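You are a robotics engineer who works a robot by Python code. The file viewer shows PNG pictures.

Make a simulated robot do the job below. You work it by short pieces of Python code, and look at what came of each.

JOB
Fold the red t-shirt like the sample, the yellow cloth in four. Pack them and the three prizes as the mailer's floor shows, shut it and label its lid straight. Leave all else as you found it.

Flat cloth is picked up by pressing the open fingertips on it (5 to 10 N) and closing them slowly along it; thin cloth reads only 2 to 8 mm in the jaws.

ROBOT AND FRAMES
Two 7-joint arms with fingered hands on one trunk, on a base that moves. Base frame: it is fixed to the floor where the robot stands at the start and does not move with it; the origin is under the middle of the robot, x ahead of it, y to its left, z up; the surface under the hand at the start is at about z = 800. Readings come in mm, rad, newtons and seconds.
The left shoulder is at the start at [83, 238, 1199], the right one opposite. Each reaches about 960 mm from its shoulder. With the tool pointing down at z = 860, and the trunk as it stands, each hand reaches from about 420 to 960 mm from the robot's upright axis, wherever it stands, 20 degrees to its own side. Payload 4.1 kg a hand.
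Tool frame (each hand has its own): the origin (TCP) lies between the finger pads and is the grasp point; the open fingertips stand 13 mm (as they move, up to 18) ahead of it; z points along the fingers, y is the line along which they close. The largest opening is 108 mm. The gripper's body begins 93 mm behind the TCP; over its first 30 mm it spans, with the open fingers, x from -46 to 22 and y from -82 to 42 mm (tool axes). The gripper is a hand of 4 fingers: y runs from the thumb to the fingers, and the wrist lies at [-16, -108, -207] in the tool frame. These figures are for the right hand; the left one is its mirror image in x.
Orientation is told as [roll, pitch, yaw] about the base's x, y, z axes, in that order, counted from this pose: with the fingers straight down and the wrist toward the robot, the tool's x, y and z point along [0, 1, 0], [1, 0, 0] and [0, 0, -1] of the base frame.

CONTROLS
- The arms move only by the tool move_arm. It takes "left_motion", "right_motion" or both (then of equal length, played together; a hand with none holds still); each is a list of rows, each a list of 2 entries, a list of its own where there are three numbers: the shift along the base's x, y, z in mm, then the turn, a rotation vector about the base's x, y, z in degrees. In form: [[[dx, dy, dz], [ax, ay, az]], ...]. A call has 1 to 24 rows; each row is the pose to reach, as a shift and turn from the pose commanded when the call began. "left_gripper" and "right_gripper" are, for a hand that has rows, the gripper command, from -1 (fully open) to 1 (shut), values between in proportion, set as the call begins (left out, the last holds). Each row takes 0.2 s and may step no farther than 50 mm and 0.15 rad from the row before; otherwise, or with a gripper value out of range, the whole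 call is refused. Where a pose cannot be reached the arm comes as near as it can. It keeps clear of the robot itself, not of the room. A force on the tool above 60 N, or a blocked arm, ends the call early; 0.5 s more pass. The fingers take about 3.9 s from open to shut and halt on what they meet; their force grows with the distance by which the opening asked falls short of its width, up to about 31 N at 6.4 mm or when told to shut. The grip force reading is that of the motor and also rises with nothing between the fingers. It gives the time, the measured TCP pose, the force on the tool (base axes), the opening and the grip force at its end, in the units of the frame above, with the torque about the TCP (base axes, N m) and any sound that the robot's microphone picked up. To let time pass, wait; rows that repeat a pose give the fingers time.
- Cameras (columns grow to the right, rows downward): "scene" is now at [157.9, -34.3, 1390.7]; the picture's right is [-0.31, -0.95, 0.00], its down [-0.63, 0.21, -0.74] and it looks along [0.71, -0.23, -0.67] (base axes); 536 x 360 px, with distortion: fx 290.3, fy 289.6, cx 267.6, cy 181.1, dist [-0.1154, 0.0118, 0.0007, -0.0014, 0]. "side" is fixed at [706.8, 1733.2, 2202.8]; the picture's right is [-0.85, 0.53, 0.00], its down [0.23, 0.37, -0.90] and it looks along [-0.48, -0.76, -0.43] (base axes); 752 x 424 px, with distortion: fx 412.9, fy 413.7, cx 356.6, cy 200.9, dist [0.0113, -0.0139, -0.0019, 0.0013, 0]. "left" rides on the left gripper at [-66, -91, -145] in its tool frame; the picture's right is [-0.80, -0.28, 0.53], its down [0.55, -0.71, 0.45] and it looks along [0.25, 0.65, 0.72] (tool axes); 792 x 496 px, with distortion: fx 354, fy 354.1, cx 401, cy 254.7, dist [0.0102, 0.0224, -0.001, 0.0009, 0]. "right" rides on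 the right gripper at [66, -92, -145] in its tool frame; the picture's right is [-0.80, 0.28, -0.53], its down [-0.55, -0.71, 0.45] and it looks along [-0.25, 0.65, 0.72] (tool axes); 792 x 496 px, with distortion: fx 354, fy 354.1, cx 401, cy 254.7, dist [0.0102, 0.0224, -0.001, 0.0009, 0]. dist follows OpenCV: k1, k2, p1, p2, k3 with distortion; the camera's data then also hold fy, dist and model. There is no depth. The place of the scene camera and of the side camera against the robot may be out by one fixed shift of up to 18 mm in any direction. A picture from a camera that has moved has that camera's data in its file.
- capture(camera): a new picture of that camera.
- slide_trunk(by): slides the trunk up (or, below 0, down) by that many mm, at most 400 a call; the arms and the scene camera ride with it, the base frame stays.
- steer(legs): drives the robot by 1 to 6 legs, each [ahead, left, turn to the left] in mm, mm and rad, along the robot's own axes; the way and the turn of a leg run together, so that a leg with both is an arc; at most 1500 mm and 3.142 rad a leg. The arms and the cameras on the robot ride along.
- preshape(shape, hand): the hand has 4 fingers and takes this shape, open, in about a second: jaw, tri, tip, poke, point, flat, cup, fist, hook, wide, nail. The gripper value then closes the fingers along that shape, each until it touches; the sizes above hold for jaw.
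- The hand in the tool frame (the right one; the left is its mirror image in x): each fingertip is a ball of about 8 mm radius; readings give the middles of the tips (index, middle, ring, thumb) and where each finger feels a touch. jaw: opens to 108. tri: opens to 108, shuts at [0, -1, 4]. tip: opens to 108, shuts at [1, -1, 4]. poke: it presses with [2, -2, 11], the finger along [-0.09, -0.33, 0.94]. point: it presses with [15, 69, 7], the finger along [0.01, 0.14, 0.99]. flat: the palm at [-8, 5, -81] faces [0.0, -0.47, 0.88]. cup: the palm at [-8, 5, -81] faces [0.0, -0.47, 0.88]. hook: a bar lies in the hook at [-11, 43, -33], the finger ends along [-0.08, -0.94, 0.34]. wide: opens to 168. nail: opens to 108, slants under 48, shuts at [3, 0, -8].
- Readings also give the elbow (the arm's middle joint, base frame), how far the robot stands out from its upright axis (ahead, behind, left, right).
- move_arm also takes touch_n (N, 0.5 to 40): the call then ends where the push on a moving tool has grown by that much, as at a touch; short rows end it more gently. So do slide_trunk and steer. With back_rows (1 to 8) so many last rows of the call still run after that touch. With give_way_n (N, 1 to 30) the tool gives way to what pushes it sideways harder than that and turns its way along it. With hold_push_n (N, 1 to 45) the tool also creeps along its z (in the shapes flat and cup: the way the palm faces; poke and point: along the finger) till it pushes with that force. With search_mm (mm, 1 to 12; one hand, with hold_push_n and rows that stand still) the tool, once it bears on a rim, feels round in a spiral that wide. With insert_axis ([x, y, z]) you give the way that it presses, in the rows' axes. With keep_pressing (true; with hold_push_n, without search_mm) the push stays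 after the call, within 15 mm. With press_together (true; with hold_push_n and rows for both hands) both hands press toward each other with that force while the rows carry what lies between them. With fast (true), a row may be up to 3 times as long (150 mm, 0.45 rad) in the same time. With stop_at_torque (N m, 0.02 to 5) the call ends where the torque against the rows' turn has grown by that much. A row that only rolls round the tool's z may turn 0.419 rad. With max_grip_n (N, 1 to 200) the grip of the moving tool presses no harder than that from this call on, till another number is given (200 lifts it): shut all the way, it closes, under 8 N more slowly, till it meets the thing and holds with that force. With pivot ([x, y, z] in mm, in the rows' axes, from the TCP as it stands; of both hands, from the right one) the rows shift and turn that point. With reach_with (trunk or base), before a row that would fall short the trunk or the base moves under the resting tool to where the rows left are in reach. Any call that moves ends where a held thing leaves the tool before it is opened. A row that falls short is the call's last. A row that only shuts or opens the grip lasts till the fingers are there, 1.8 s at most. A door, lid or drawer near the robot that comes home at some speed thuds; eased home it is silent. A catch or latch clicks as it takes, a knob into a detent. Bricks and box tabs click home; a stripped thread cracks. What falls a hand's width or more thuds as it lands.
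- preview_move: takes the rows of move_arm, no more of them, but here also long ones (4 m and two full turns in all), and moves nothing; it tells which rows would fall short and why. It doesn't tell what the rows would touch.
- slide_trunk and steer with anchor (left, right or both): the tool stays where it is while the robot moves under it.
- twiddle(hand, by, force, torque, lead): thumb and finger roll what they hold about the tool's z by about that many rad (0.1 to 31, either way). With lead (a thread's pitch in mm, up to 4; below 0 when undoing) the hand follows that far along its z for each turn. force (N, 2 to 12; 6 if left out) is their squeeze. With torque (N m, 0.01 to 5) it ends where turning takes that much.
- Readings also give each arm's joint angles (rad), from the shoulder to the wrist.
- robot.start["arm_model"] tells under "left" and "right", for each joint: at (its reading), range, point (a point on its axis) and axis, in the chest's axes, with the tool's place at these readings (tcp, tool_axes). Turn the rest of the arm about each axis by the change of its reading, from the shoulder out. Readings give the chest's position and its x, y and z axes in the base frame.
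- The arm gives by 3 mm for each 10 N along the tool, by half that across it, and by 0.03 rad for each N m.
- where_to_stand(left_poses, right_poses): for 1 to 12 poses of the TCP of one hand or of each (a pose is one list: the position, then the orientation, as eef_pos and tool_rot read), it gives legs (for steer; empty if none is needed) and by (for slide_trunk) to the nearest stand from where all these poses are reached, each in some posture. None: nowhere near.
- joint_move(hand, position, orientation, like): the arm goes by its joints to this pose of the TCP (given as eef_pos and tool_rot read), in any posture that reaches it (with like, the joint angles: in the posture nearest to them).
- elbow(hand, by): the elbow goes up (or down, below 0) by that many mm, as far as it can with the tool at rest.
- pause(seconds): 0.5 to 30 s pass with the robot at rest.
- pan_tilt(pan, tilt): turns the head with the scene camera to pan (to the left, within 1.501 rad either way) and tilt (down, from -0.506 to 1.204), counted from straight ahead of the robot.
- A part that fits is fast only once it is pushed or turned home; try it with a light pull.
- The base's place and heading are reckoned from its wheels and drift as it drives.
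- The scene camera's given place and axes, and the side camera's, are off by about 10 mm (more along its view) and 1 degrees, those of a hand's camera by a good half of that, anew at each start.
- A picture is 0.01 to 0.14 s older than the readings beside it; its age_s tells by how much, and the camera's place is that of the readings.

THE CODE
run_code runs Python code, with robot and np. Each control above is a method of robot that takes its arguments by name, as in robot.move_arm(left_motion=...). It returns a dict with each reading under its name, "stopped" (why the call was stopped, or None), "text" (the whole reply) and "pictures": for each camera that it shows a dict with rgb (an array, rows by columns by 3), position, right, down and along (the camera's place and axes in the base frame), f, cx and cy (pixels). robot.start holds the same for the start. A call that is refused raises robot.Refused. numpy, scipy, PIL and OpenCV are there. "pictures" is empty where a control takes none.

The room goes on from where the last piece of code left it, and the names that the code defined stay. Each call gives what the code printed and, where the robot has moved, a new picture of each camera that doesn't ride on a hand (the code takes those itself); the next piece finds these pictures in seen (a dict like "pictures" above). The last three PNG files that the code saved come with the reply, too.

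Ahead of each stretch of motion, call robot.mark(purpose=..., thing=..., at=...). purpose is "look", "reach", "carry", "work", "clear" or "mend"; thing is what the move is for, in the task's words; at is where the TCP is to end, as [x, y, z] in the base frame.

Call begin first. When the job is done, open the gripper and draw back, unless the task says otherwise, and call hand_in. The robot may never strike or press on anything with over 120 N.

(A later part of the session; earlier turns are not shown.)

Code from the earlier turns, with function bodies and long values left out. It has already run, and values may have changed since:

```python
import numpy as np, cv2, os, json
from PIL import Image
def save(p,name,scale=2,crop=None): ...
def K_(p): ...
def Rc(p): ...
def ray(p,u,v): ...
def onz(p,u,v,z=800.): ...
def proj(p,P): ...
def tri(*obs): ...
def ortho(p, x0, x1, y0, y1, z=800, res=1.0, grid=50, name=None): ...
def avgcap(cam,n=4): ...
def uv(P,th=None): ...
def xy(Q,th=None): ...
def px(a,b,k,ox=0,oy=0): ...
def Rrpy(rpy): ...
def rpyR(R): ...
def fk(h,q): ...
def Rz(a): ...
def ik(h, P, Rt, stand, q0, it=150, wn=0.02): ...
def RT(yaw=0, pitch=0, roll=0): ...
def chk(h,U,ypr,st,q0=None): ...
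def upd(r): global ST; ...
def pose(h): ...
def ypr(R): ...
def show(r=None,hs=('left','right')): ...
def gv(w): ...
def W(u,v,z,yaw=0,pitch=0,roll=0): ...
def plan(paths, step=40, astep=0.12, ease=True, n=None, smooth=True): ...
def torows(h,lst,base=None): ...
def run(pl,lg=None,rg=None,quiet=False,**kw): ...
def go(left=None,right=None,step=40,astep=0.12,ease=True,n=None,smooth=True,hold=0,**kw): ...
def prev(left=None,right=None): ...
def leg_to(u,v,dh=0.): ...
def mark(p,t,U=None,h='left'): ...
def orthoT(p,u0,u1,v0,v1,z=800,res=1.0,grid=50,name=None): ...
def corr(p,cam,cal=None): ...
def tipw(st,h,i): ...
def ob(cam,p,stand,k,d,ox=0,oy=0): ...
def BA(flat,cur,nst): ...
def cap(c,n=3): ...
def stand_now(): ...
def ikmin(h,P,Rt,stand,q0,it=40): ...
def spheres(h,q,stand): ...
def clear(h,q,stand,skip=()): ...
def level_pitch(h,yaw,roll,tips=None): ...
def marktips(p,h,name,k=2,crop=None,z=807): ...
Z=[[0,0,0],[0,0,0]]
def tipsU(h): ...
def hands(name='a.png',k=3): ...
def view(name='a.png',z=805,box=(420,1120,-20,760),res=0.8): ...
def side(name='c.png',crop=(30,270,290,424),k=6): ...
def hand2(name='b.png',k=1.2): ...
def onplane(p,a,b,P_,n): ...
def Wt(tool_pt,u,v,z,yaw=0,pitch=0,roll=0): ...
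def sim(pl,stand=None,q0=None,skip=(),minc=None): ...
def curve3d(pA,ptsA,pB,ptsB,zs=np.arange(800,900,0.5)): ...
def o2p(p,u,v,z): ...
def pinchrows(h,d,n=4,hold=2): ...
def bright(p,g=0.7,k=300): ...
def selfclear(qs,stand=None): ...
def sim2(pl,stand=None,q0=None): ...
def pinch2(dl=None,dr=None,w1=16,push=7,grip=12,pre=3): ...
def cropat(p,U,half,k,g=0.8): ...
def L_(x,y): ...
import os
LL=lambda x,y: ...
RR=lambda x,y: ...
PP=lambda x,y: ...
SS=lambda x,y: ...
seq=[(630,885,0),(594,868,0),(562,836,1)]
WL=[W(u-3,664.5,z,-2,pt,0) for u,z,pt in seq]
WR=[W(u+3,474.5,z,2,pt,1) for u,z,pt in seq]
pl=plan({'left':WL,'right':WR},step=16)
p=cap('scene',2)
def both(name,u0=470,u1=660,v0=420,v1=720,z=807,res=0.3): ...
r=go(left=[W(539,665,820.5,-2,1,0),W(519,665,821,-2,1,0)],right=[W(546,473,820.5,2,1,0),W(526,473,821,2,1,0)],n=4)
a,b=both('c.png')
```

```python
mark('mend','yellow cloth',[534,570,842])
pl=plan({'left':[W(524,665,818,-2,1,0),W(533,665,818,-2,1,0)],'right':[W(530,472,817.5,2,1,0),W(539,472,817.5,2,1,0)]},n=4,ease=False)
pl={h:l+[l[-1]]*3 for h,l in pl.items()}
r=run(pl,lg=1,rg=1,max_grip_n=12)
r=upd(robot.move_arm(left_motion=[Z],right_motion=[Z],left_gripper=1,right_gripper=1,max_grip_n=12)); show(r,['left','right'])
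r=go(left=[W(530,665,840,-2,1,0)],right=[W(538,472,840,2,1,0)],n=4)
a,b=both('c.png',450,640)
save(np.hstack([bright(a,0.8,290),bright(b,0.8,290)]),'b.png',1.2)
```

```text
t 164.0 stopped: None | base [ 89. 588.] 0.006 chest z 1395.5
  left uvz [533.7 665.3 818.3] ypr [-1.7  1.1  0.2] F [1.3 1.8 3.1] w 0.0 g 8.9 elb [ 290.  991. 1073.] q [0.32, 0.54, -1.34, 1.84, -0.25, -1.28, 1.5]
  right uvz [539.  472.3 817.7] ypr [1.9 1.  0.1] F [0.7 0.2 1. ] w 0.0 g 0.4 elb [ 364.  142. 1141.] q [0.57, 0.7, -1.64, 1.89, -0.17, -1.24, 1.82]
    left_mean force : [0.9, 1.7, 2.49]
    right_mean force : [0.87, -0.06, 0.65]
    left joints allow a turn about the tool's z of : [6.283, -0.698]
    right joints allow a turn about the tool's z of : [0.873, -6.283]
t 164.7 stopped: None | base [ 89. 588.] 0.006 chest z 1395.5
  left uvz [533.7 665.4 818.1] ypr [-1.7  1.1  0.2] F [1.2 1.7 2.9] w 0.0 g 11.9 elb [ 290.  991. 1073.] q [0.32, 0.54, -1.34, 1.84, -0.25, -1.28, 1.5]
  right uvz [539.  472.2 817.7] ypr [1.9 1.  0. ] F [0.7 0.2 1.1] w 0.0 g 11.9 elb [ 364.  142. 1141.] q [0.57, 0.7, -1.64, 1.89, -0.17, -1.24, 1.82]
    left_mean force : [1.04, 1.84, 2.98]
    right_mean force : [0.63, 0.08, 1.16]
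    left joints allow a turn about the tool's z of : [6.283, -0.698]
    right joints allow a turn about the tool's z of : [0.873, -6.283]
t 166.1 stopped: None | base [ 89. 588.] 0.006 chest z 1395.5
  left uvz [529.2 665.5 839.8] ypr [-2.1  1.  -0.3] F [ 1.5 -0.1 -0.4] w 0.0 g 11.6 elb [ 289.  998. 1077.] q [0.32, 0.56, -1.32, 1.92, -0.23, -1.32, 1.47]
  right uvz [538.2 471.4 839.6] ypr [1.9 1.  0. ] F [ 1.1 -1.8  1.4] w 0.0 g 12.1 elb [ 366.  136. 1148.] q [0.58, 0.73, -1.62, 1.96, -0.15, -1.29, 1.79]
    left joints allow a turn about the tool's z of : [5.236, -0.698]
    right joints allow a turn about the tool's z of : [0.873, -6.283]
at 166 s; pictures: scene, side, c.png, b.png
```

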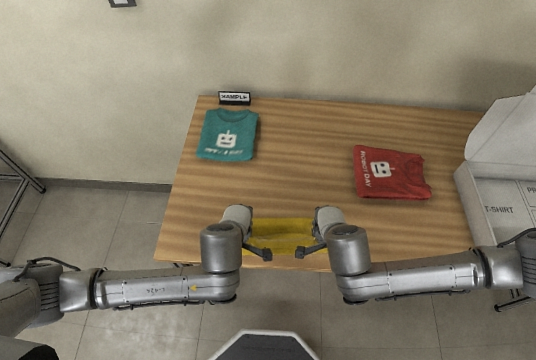

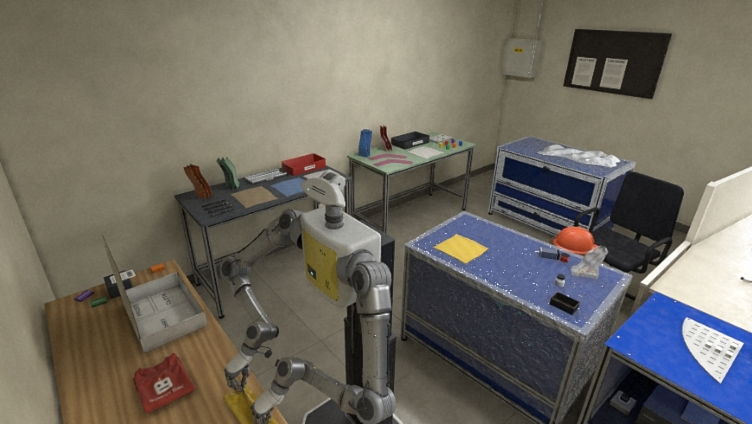

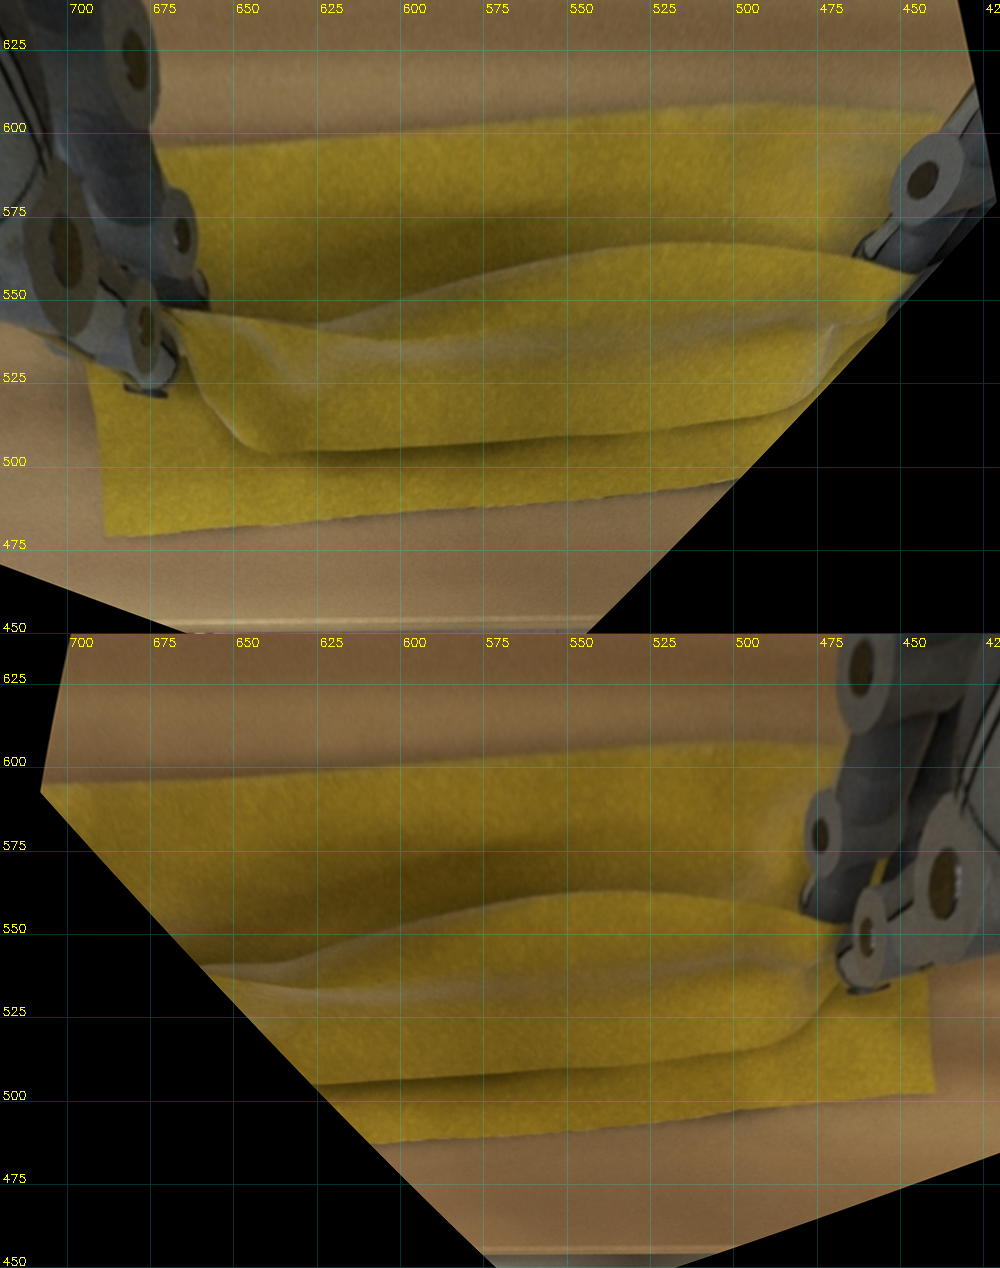

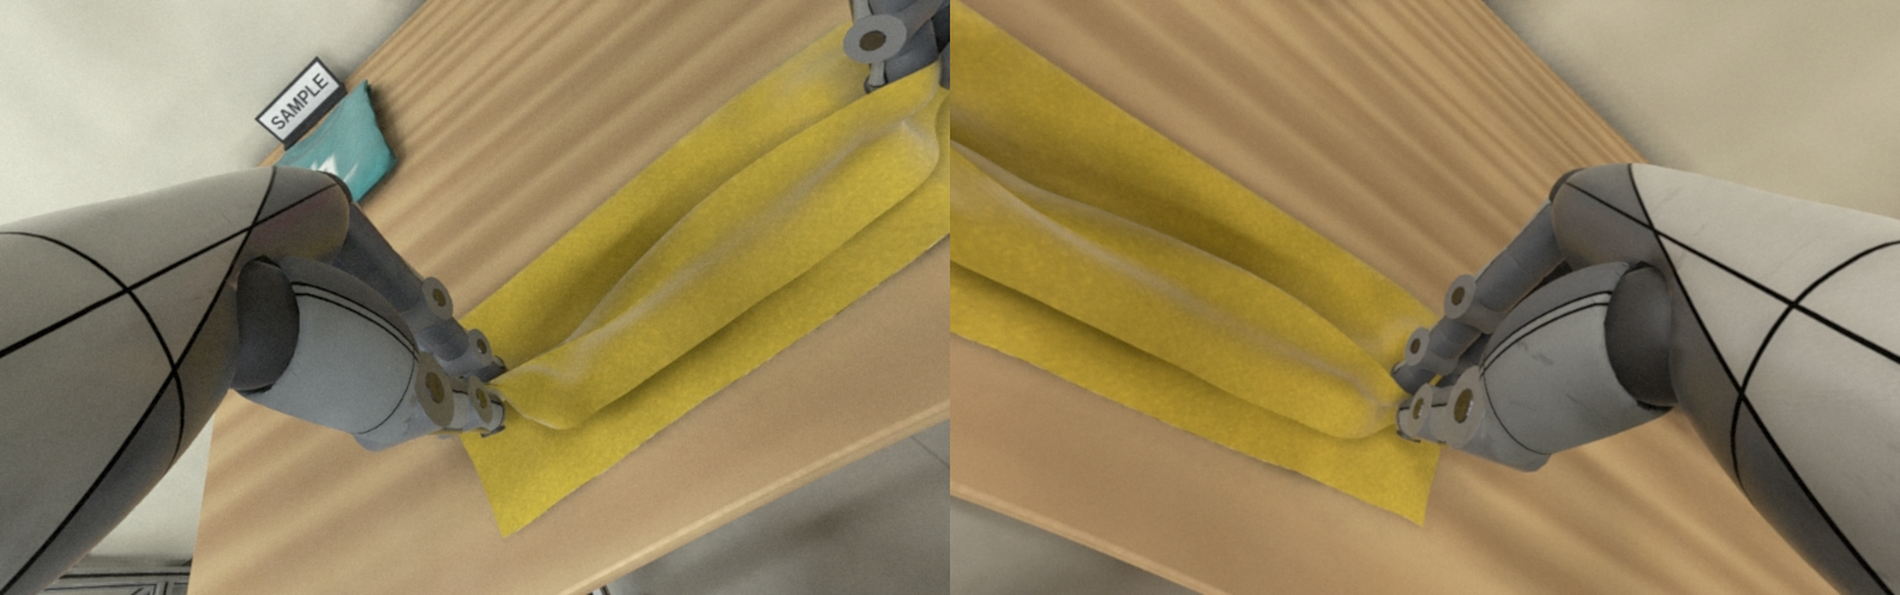

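```python
mark('mend','yellow cloth',[515,570,821])
r=go(left=[W(514,665,834,-2,-4,0),W(507,665,822,-2,-6,0)],right=[W(527,472,834,2,-4,0),W(523,472,822,2,-6,0)],n=5)
a,b=both('a.png',450,640)
r=go(left=[W(498,665,823,-2,-4,0)],right=[W(514,472,823,2,-4,0)],n=3,lg=gv(26),rg=gv(26),quiet=True)
mark('clear','yellow cloth',[520,570,880])
r=go(left=[W(500,668,845,-2,0,0),W(520,690,885,-2,4,0)],right=[W(516,469,845,2,0,0),W(535,447,885,2,4,0)],step=25)
a,b=both('c.png',450,640)
save(np.hstack([bright(a,0.8,290),bright(b,0.8,290)]),'b.png',1.2)
```

```text
t 167.8 stopped: None | base [ 89. 588.] 0.006 chest z 1394.9
  left uvz [506.9 664.3 822.1] ypr [-2.1 -6.  -0.1] F [1.5 2.6 1.3] w 0.0 g 11.8 elb [ 288.  993. 1073.] q [0.32, 0.55, -1.32, 1.92, -0.11, -1.35, 1.43]
  right uvz [523.  471.6 822.7] ypr [ 2.2 -5.9  0.1] F [-0.  -0.1 -0.2] w 0.0 g 11.8 elb [ 373.  138. 1150.] q [0.6, 0.72, -1.63, 1.96, -0.01, -1.26, 1.76]
    left joints allow a turn about the tool's z of : [4.887, -0.698]
    right joints allow a turn about the tool's z of : [0.873, -6.283]
t 171.9 stopped: None | base [ 89. 588.] 0.006 chest z 1396.0
  left uvz [519.7 690.2 884.8] ypr [-1.8  3.8  0.1] F [ 0.7 -0.4  1.7] w 27.4 g 0.1 elb [ 282. 1026. 1091.] q [0.3, 0.64, -1.32, 2.08, -0.27, -1.4, 1.47]
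  right uvz [535.6 446.3 885.1] ypr [ 2.2  4.  -0.4] F [ 1.  -0.1 -0.8] w 25.1 g 0.1 elb [ 361.  105. 1173.] q [0.59, 0.83, -1.62, 2.11, -0.19, -1.34, 1.79]
    left joints allow a turn about the tool's z of : [4.887, -1.222]
    right joints allow a turn about the tool's z of : [1.571, -6.283]
at 172 s; pictures: scene, side, a.png, c.png, b.png
```

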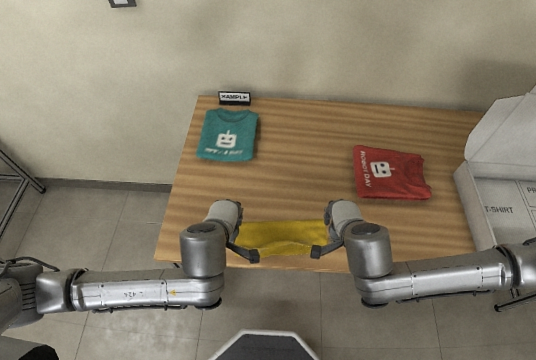

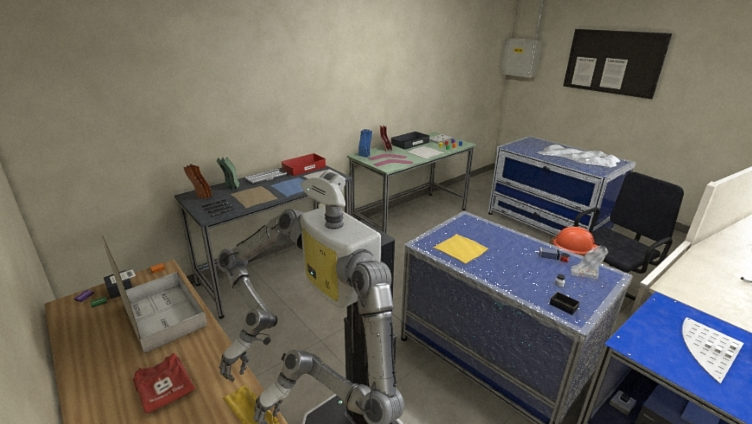

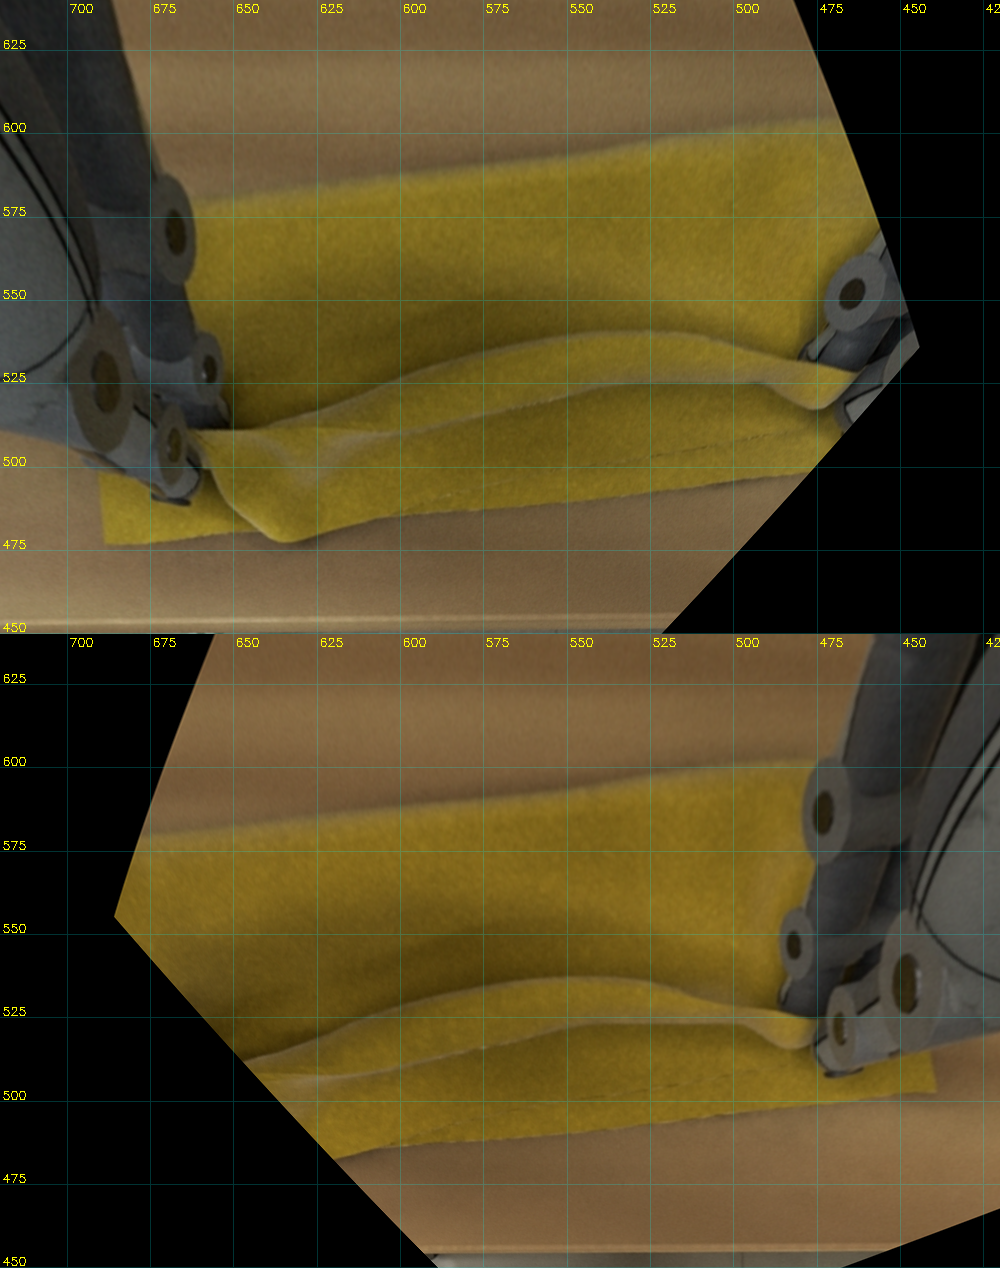

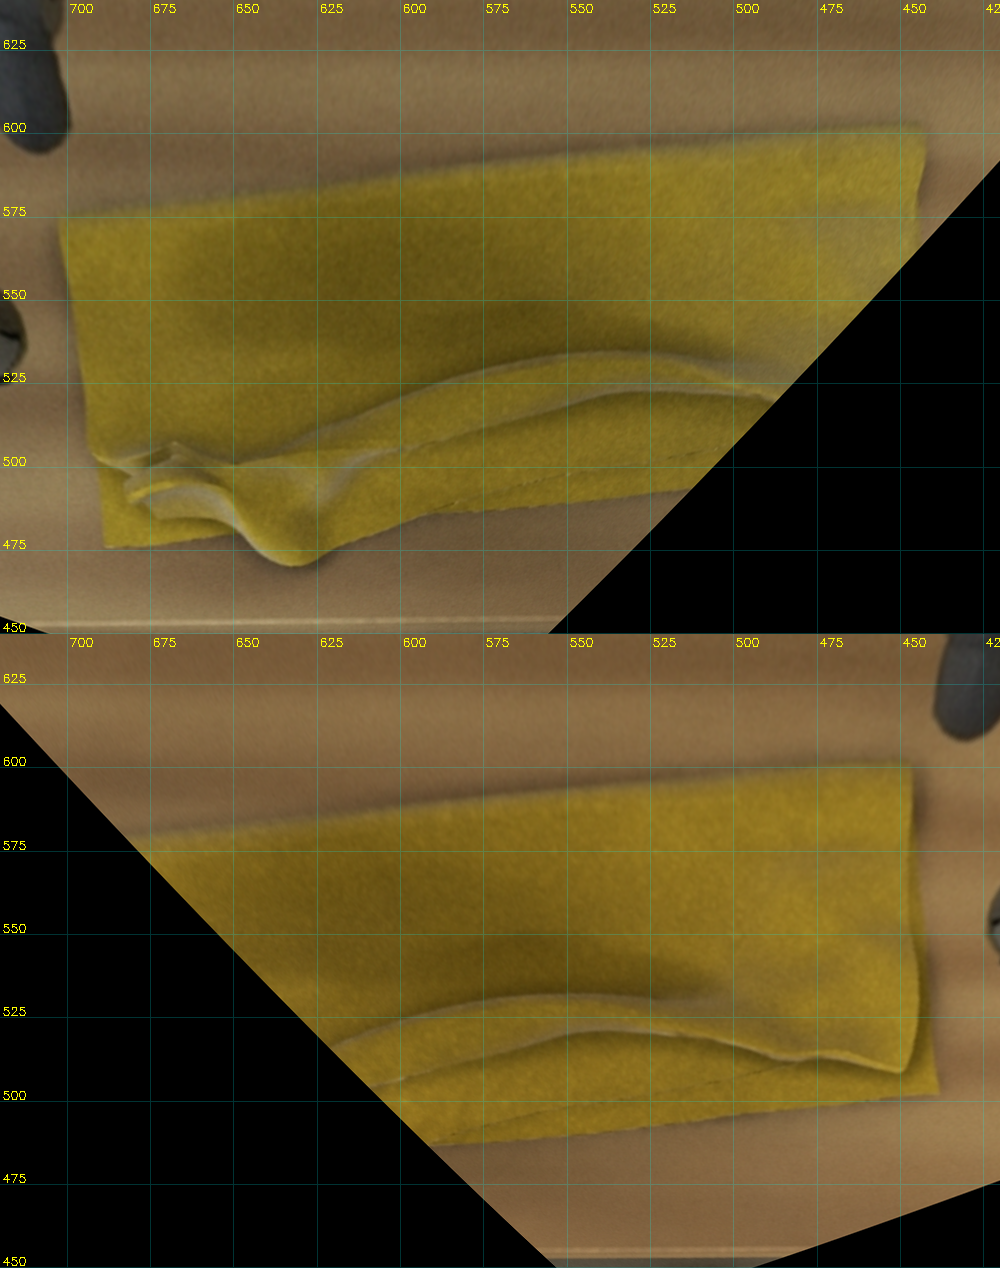

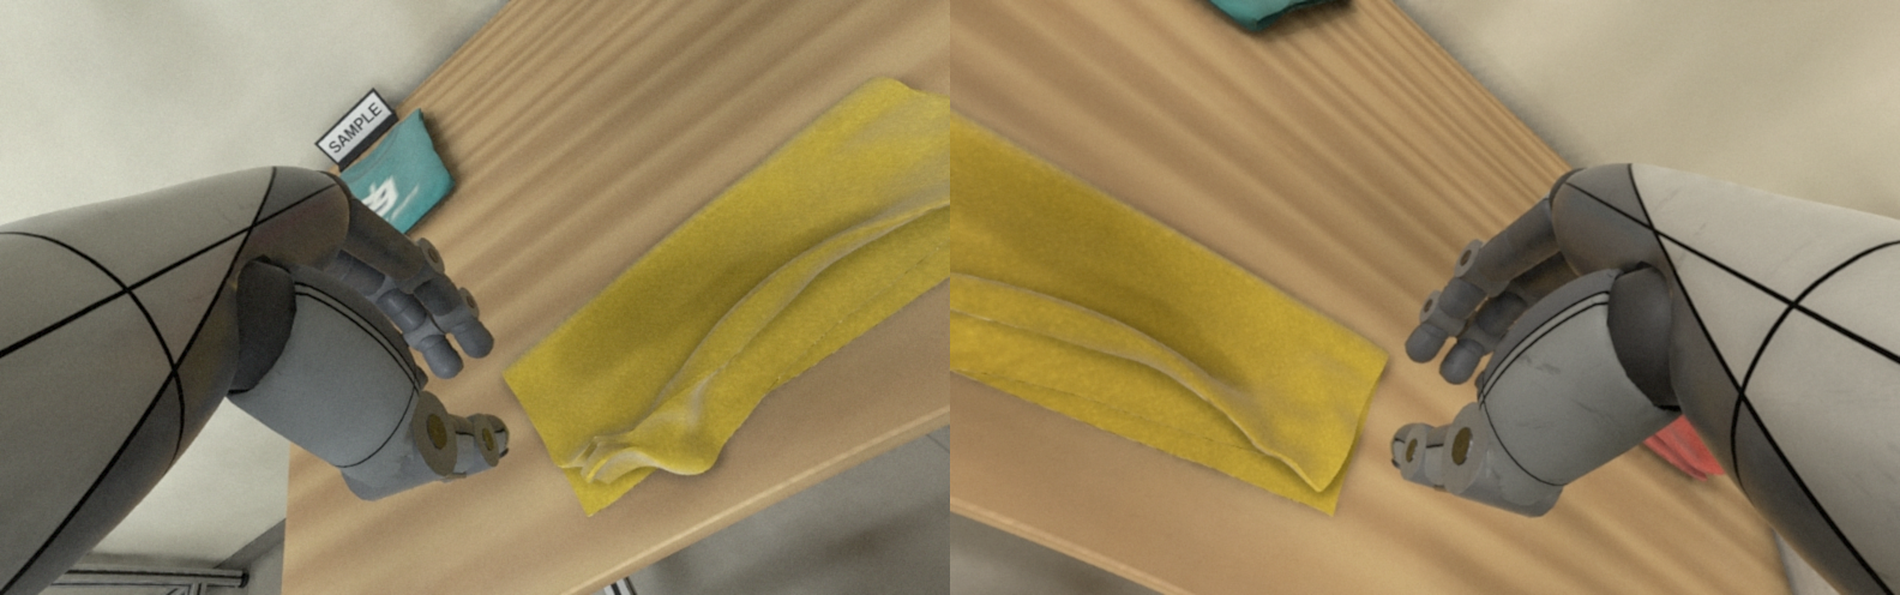

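```python
mark('mend','yellow cloth',[505,580,818])
pl=plan({'left':[W(497,667,848,-6,1,0),W(495,665,818,-6,1,0)],'right':[W(519,494,848,11,1,0),W(518,496,817.5,11,1,0)]},step=22)
sim(pl,minc=-10); print(sim2(pl))
r=run(pl,lg=gv(28),rg=gv(28))
a=cap('left',1); b=cap('right',1)
save(np.hstack([bright(a,0.8,290)[230:496,330:630],bright(b,0.8,290)[230:496,170:470]]),'a.png',3)
```

```text
left rows 5 maxerr 0 q [0.27, 0.57, -1.38, 1.9, -0.3, -1.26, 1.47] elb [ 269. 1004. 1073.] {}
right rows 5 maxerr 0 q [0.55, 0.7, -1.66, 1.9, -0.22, -1.17, 1.72] elb [ 362.  146. 1136.] {}
self (21, 'cam', 'cam', 4)
21
t 173.4 stopped: None | base [ 89. 588.] 0.006 chest z 1395.9
  left uvz [494.6 665.  817.9] ypr [-6.   1.5 -0. ] F [ 0.5 -0.   1.9] w 29.1 g 0.1 elb [ 270. 1006. 1075.] q [0.28, 0.58, -1.39, 1.91, -0.32, -1.26, 1.49]
  right uvz [517.1 496.5 818. ] ypr [10.9  1.1  0. ] F [-0.3 -1.1  0.5] w 26.8 g 0.0 elb [ 366.  146. 1140.] q [0.58, 0.7, -1.69, 1.91, -0.22, -1.18, 1.74]
    left joints allow a turn about the tool's z of : [4.887, -0.873]
    right joints allow a turn about the tool's z of : [0.873, -6.283]
at 173 s; pictures: scene, side, a.png
```

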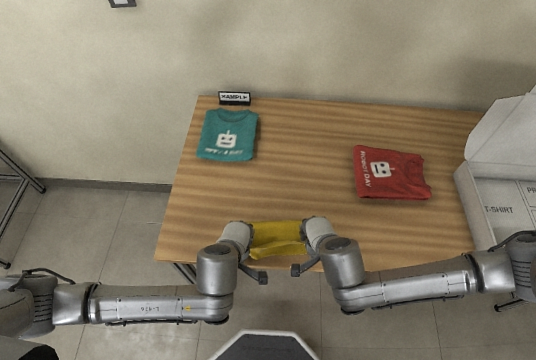

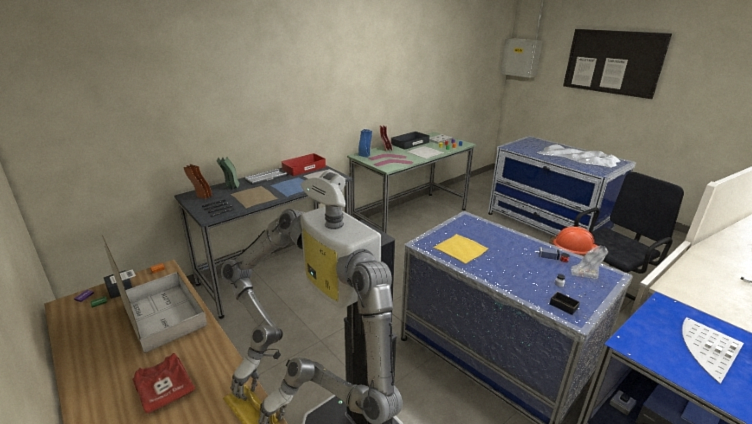

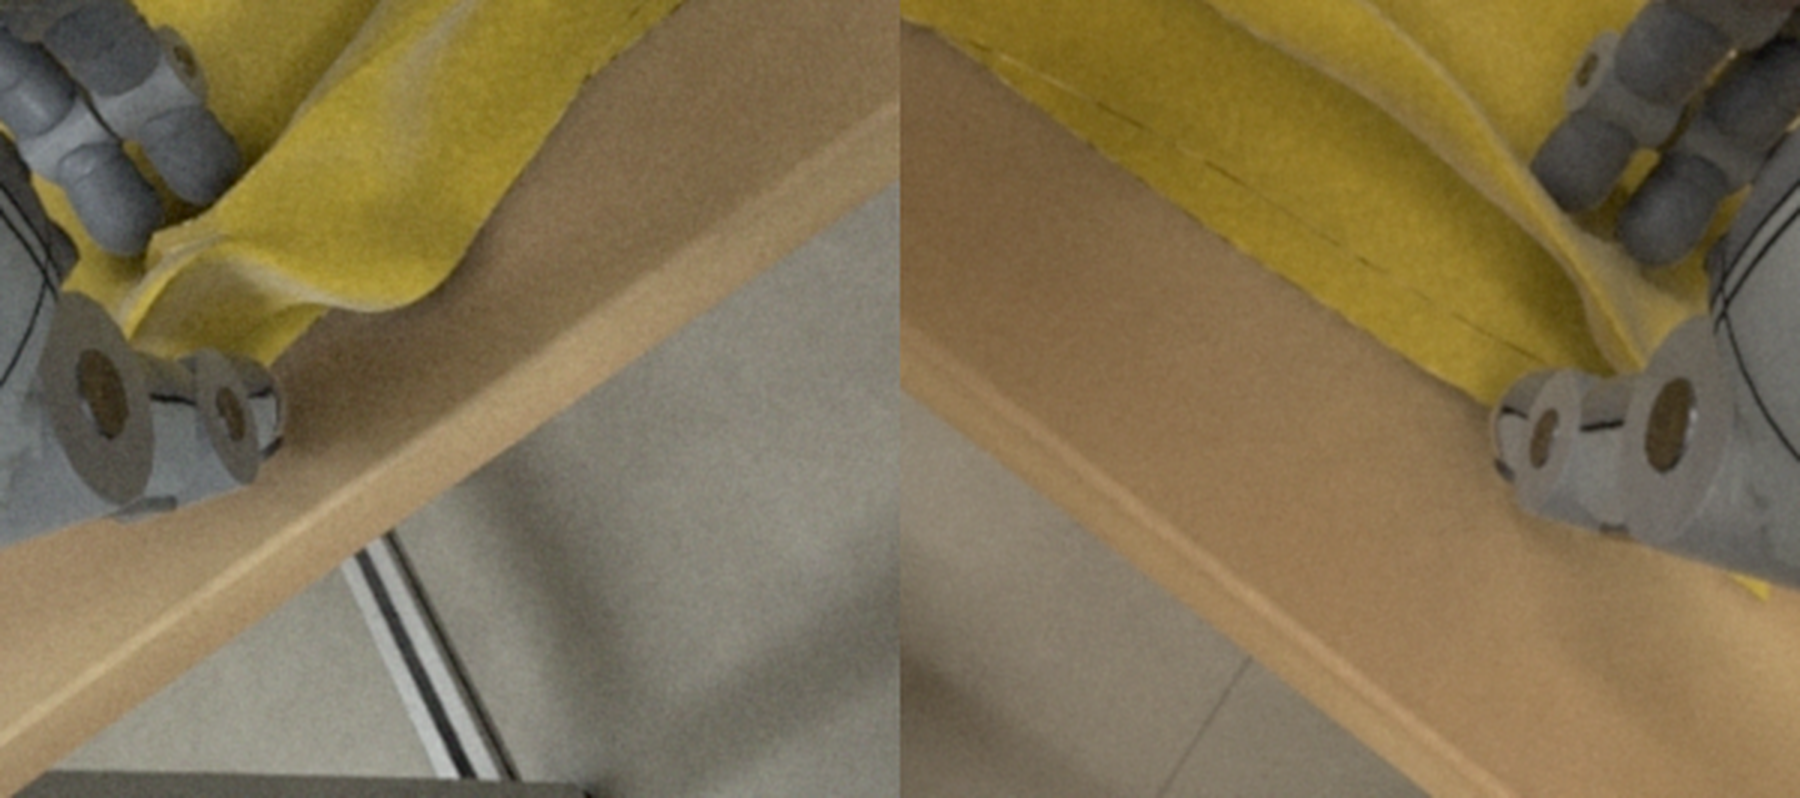

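```python
mark('mend','yellow cloth',[580,570,905])
r=upd(robot.move_arm(left_motion=pinchrows('left',3,3,3),right_motion=pinchrows('right',2,3,3),left_gripper=1,right_gripper=1,max_grip_n=12)); show(r,['left','right'])
r=go(left=[W(510,663,850,-6,1,0),W(580,655,905,-8,2,0)],right=[W(528,494,850,10,1,0),W(585,486,905,8,2,0)],step=25)
a=cap('left',1); b=cap('right',1)
save(np.hstack([bright(a,0.8,290),bright(b,0.8,290)]),'b.png',1.2)
```

```text
t 175.1 stopped: None | base [ 89. 588.] 0.006 chest z 1395.9
  left uvz [497.8 665.  818.2] ypr [-6.   1.5 -0. ] F [ 1.3 -0.7  1.1] w 0.0 g 7.2 elb [ 272. 1006. 1075.] q [0.28, 0.58, -1.39, 1.9, -0.31, -1.26, 1.49]
  right uvz [519.  496.1 818.1] ypr [10.9  1.2 -0. ] F [-0.  -1.   0.4] w 0.0 g 12.2 elb [ 366.  146. 1140.] q [0.58, 0.7, -1.69, 1.91, -0.22, -1.18, 1.74]
    left_mean force : [1.49, -0.63, 0.87]
    right_mean force : [0.09, -0.92, 0.5]
    left joints allow a turn about the tool's z of : [4.887, -0.873]
    right joints allow a turn about the tool's z of : [0.873, -6.283]
t 176.8 stopped: None | base [ 89. 588.] 0.006 chest z 1396.1
  left uvz [580.4 654.7 904.2] ypr [-8.3  1.5  0. ] F [1.  1.3 0.7] w 0.0 g 11.7 elb [ 344. 1002. 1106.] q [0.47, 0.59, -1.28, 2.01, -0.05, -1.35, 1.35]
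  right uvz [585.8 486.1 904.5] ypr [8.2 1.7 0.2] F [-0.1 -0.8  0.8] w 0.0 g 12.0 elb [ 409.  132. 1193.] q [0.73, 0.78, -1.6, 2.05, -0.0, -1.26, 1.68]
    left joints allow a turn about the tool's z of : [1.745, -0.698]
    right joints allow a turn about the tool's z of : [0.873, -6.283]
at 177 s; pictures: scene, side, b.png
```

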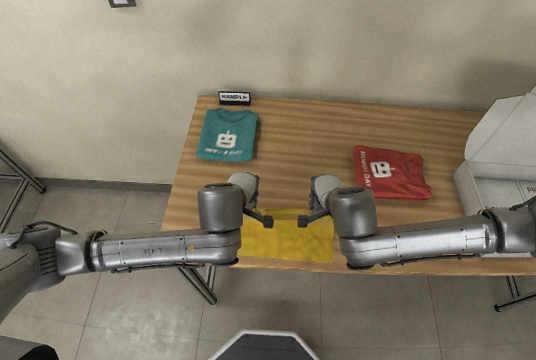

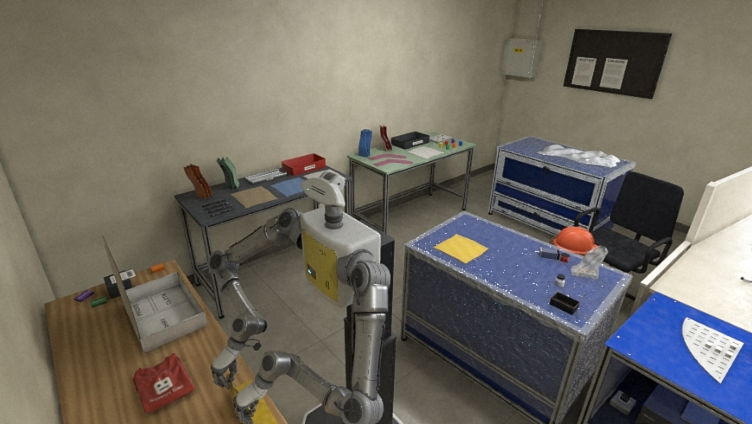

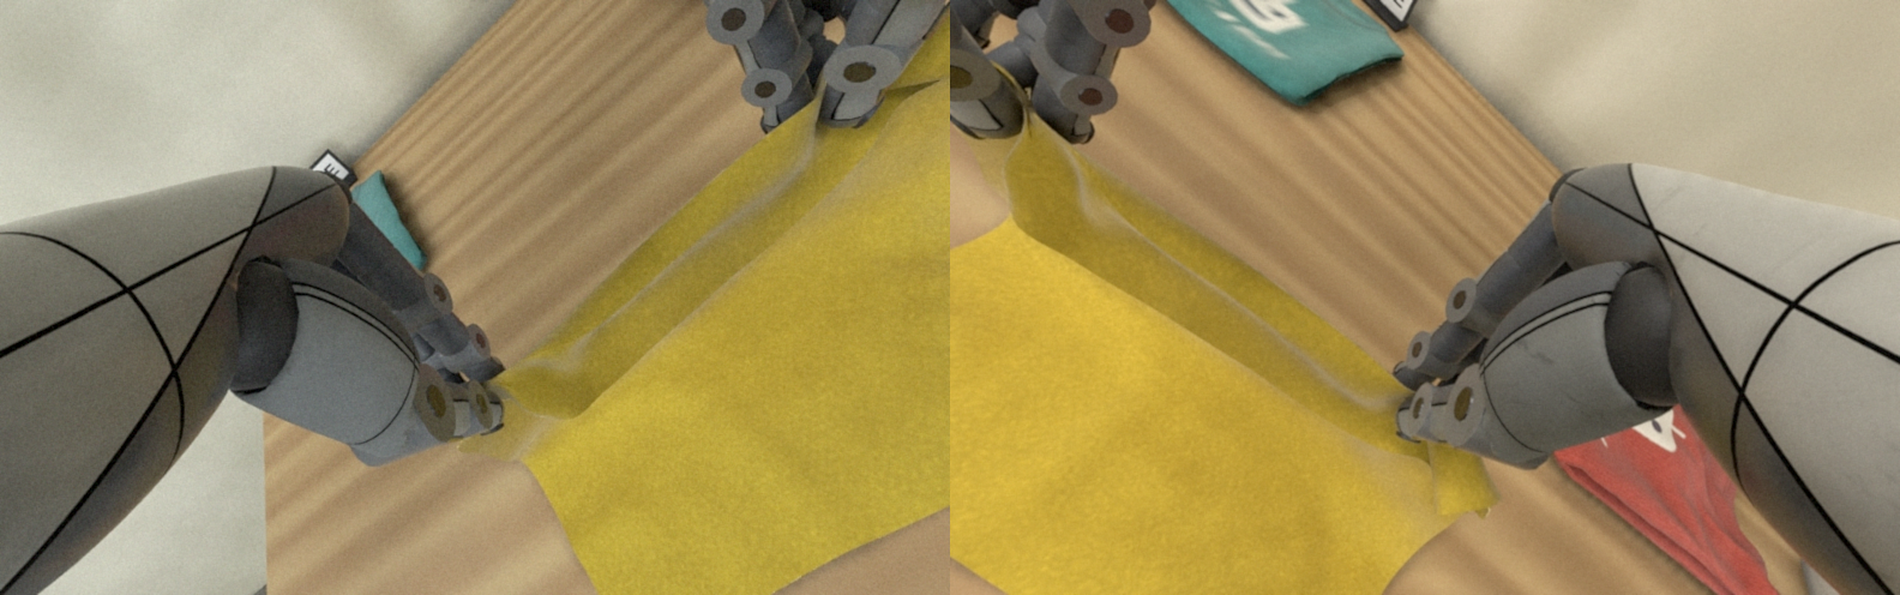

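```python
seq=[(670,975,-25,4),(750,1008,-42,6),(735,985,-45,5),(650,915,-45,3),(570,858,-45,1),(522,826,-45,0)]
WL=[W(u,655+d,z,-8,pt,0) for u,z,d,pt in seq]; WR=[W(u+2,486+d,z,8,pt,0) for u,z,d,pt in seq]
pl=plan({'left':WL,'right':WR},n=24)
sim(pl,minc=0); sim2(pl)
mark('mend','yellow cloth',[522,525,826])
r=run(pl)
a,b=both('c.png',450,750,370,670)
save(np.hstack([bright(a,0.8,290),bright(b,0.8,290)]),'b.png',1.2)
```

```text
left rows 24 maxerr 0 q [0.37, 0.45, -1.39, 1.82, -0.21, -1.3, 1.43] elb [ 308.  958. 1066.] {}
right rows 24 maxerr 0 q [0.47, 0.81, -1.55, 1.95, -0.2, -1.12, 1.66] elb [ 331.  106. 1149.] {}
self (16, 'cam', 'cam', 20)
t 182.1 stopped: None | base [ 89. 588.] 0.006 chest z 1395.2
  left uvz [521.9 609.6 826.3] ypr [-7.6  0.5 -0.2] F [2.  0.3 1.7] w 0.0 g 12.8 elb [ 308.  960. 1067.] q [0.37, 0.46, -1.4, 1.83, -0.22, -1.3, 1.45]
  right uvz [523.6 441.1 825.9] ypr [ 8.   0.2 -0.2] F [ 1.2 -1.2  0.6] w 0.0 g 11.8 elb [ 345.  107. 1159.] q [0.54, 0.82, -1.63, 1.96, -0.2, -1.14, 1.73]
    left joints allow a turn about the tool's z of : [4.363, -0.698]
    right joints allow a turn about the tool's z of : [0.873, -6.109]
at 182 s; pictures: scene, side, c.png, b.png
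```

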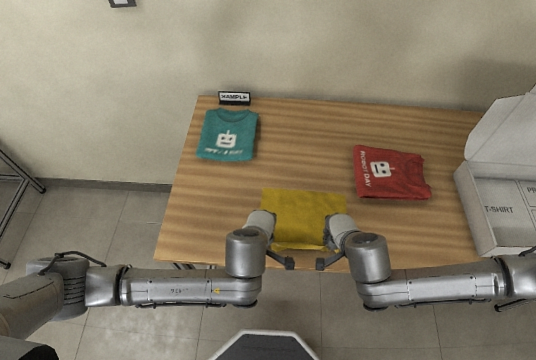

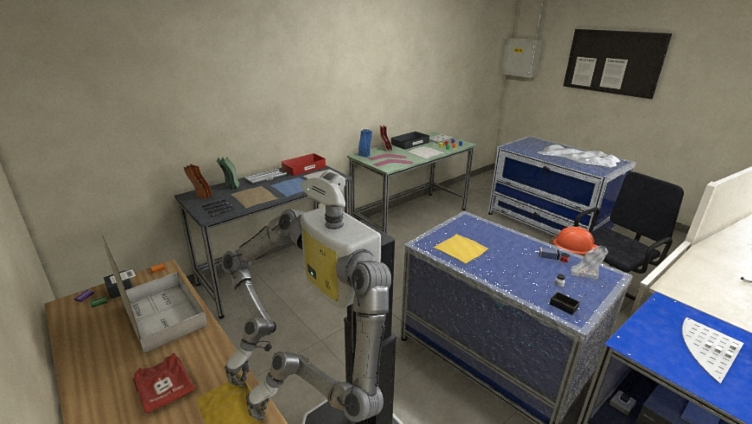

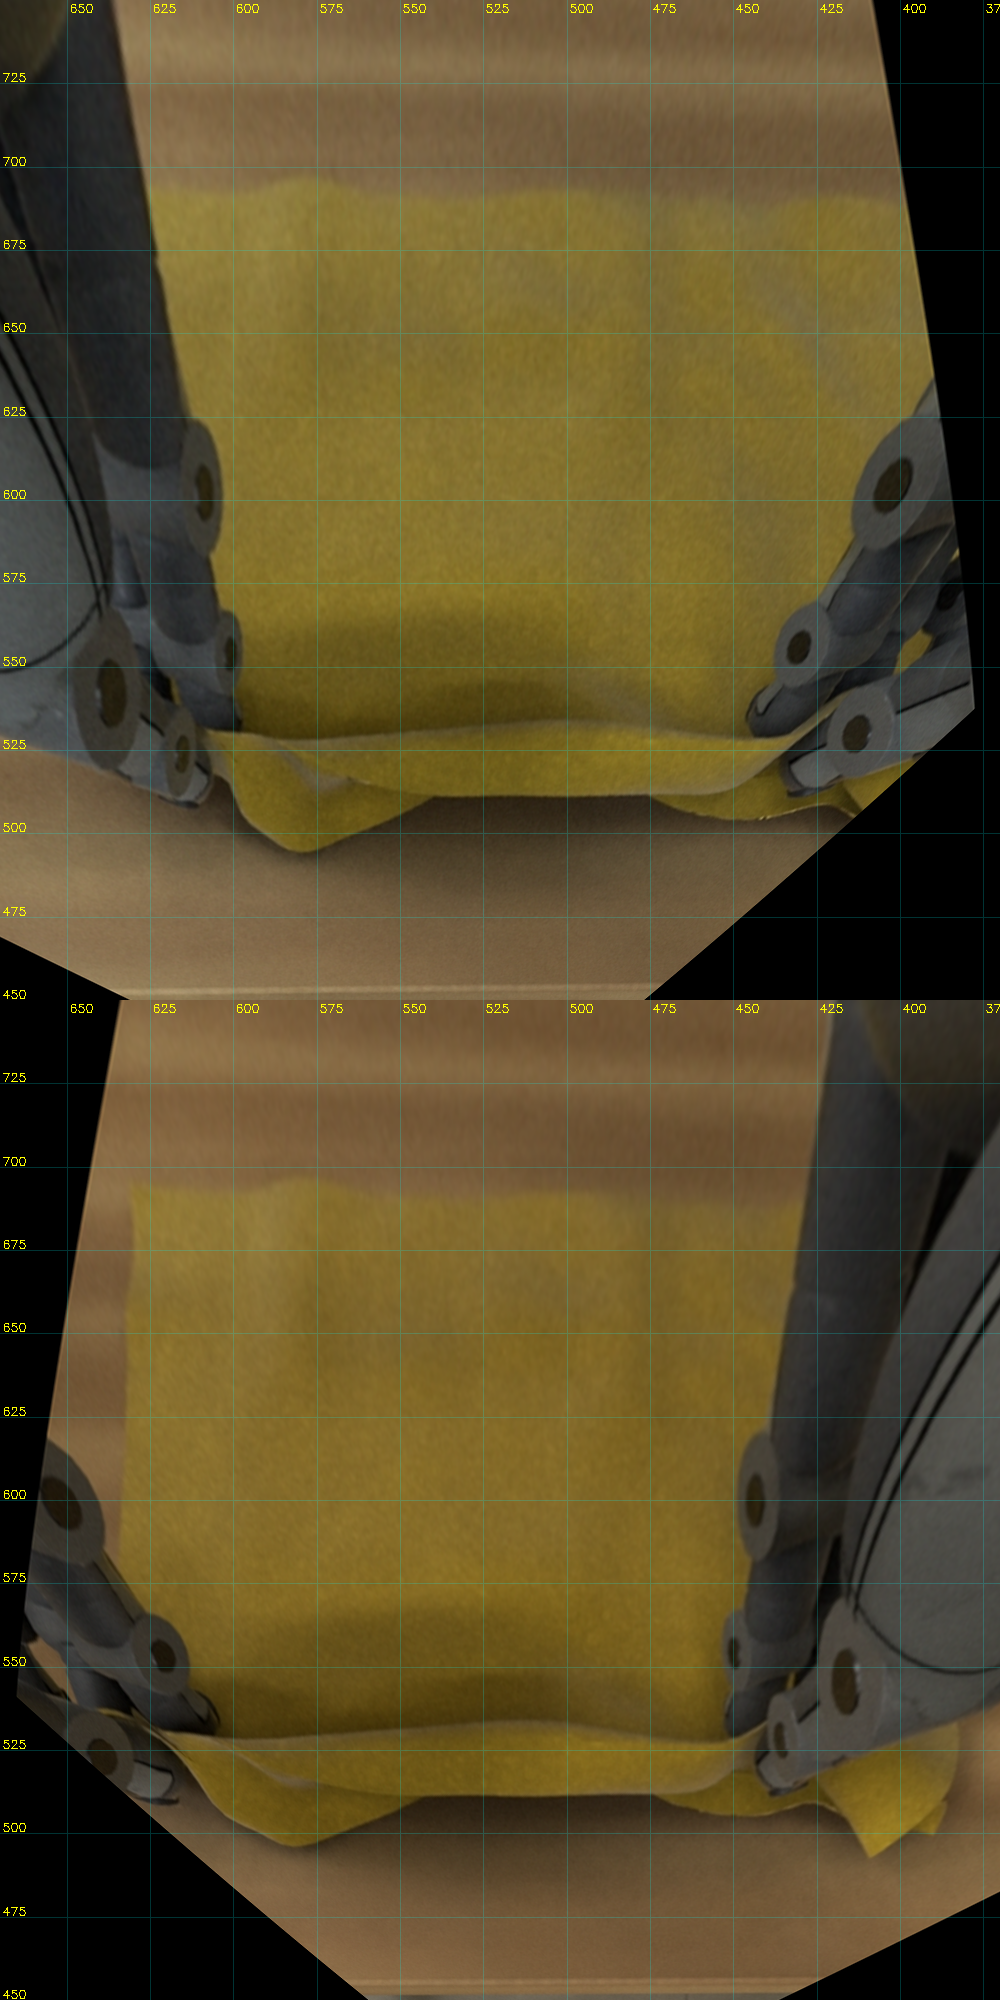

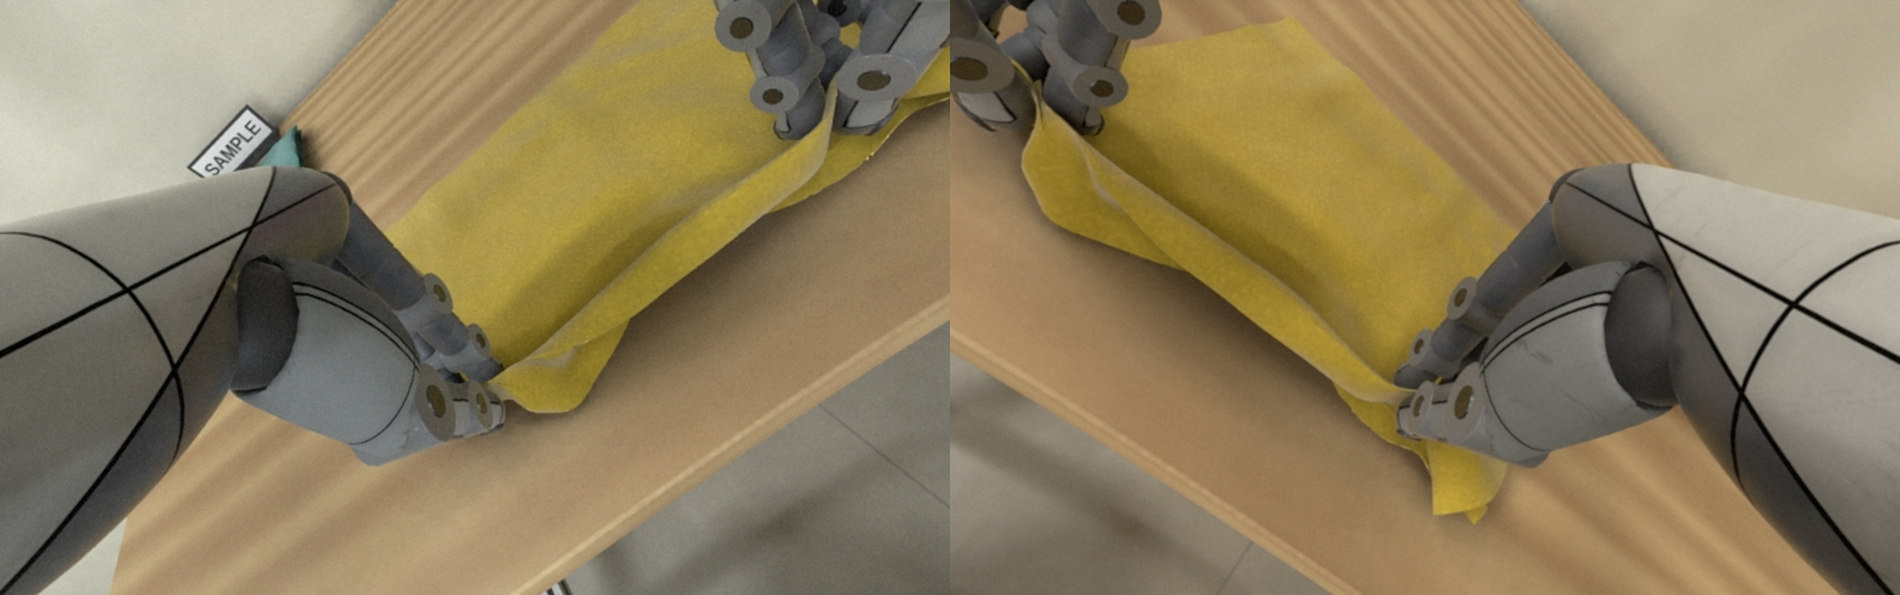

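```python
mark('mend','yellow cloth',[538,525,817])
r=go(left=[W(538,610,817,-8,0,0)],right=[W(540,441,817,8,0,0)],n=3,quiet=True)
r=upd(robot.move_arm(left_motion=[Z]+pinchrows('left',-18,4,0),right_motion=[Z]+pinchrows('right',-18,4,0),left_gripper=gv(42),right_gripper=gv(42),hold_push_n=4)); show(r,['left','right'])
mark('clear','yellow cloth',[560,525,880])
r=go(left=[W(525,612,850,-6,1,0),W(560,625,885,-3,1,0)],right=[W(527,438,850,6,1,0),W(560,405,885,3,1,0)],step=25)
a,b=both('c.png',450,750,370,670)
save(np.hstack([bright(a,0.8,290),bright(b,0.8,290)]),'b.png',1.2)
```

```text
t 185.5 stopped: None | base [ 89. 588.] 0.006 chest z 1395.3
  left uvz [520.1 612.4 814.3] ypr [-8.  -0.1 -0. ] F [2.1 0.4 0.9] w 41.2 g 0.0 elb [ 304.  959. 1065.] q [0.36, 0.46, -1.39, 1.8, -0.22, -1.28, 1.44]
  right uvz [522.6 438.3 813.5] ypr [8.1 0.2 0.4] F [ 1.7 -1.1  2. ] w 41.6 g 0.2 elb [ 337.  107. 1153.] q [0.51, 0.81, -1.61, 1.92, -0.23, -1.1, 1.73]
    left joints allow a turn about the tool's z of : [4.538, -0.698]
    right joints allow a turn about the tool's z of : [0.873, -6.109]
t 187.4 stopped: None | base [ 89. 588.] 0.006 chest z 1396.2
  left uvz [560.2 625.6 884.9] ypr [-3.3  0.7  0.4] F [0.7 1.  0.6] w 41.2 g 0.1 elb [ 330.  963. 1079.] q [0.42, 0.47, -1.29, 1.94, -0.13, -1.45, 1.4]
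  right uvz [559.7 405.1 884.4] ypr [ 2.9  0.7 -0.3] F [-0.3 -0.7  0.7] w 41.8 g 0.2 elb [ 352.   79. 1197.] q [0.58, 0.93, -1.54, 2.09, -0.08, -1.2, 1.7]
    left joints allow a turn about the tool's z of : [1.92, -1.047]
    right joints allow a turn about the tool's z of : [1.047, -6.109]
at 187 s; pictures: scene, side, c.png, b.png
```

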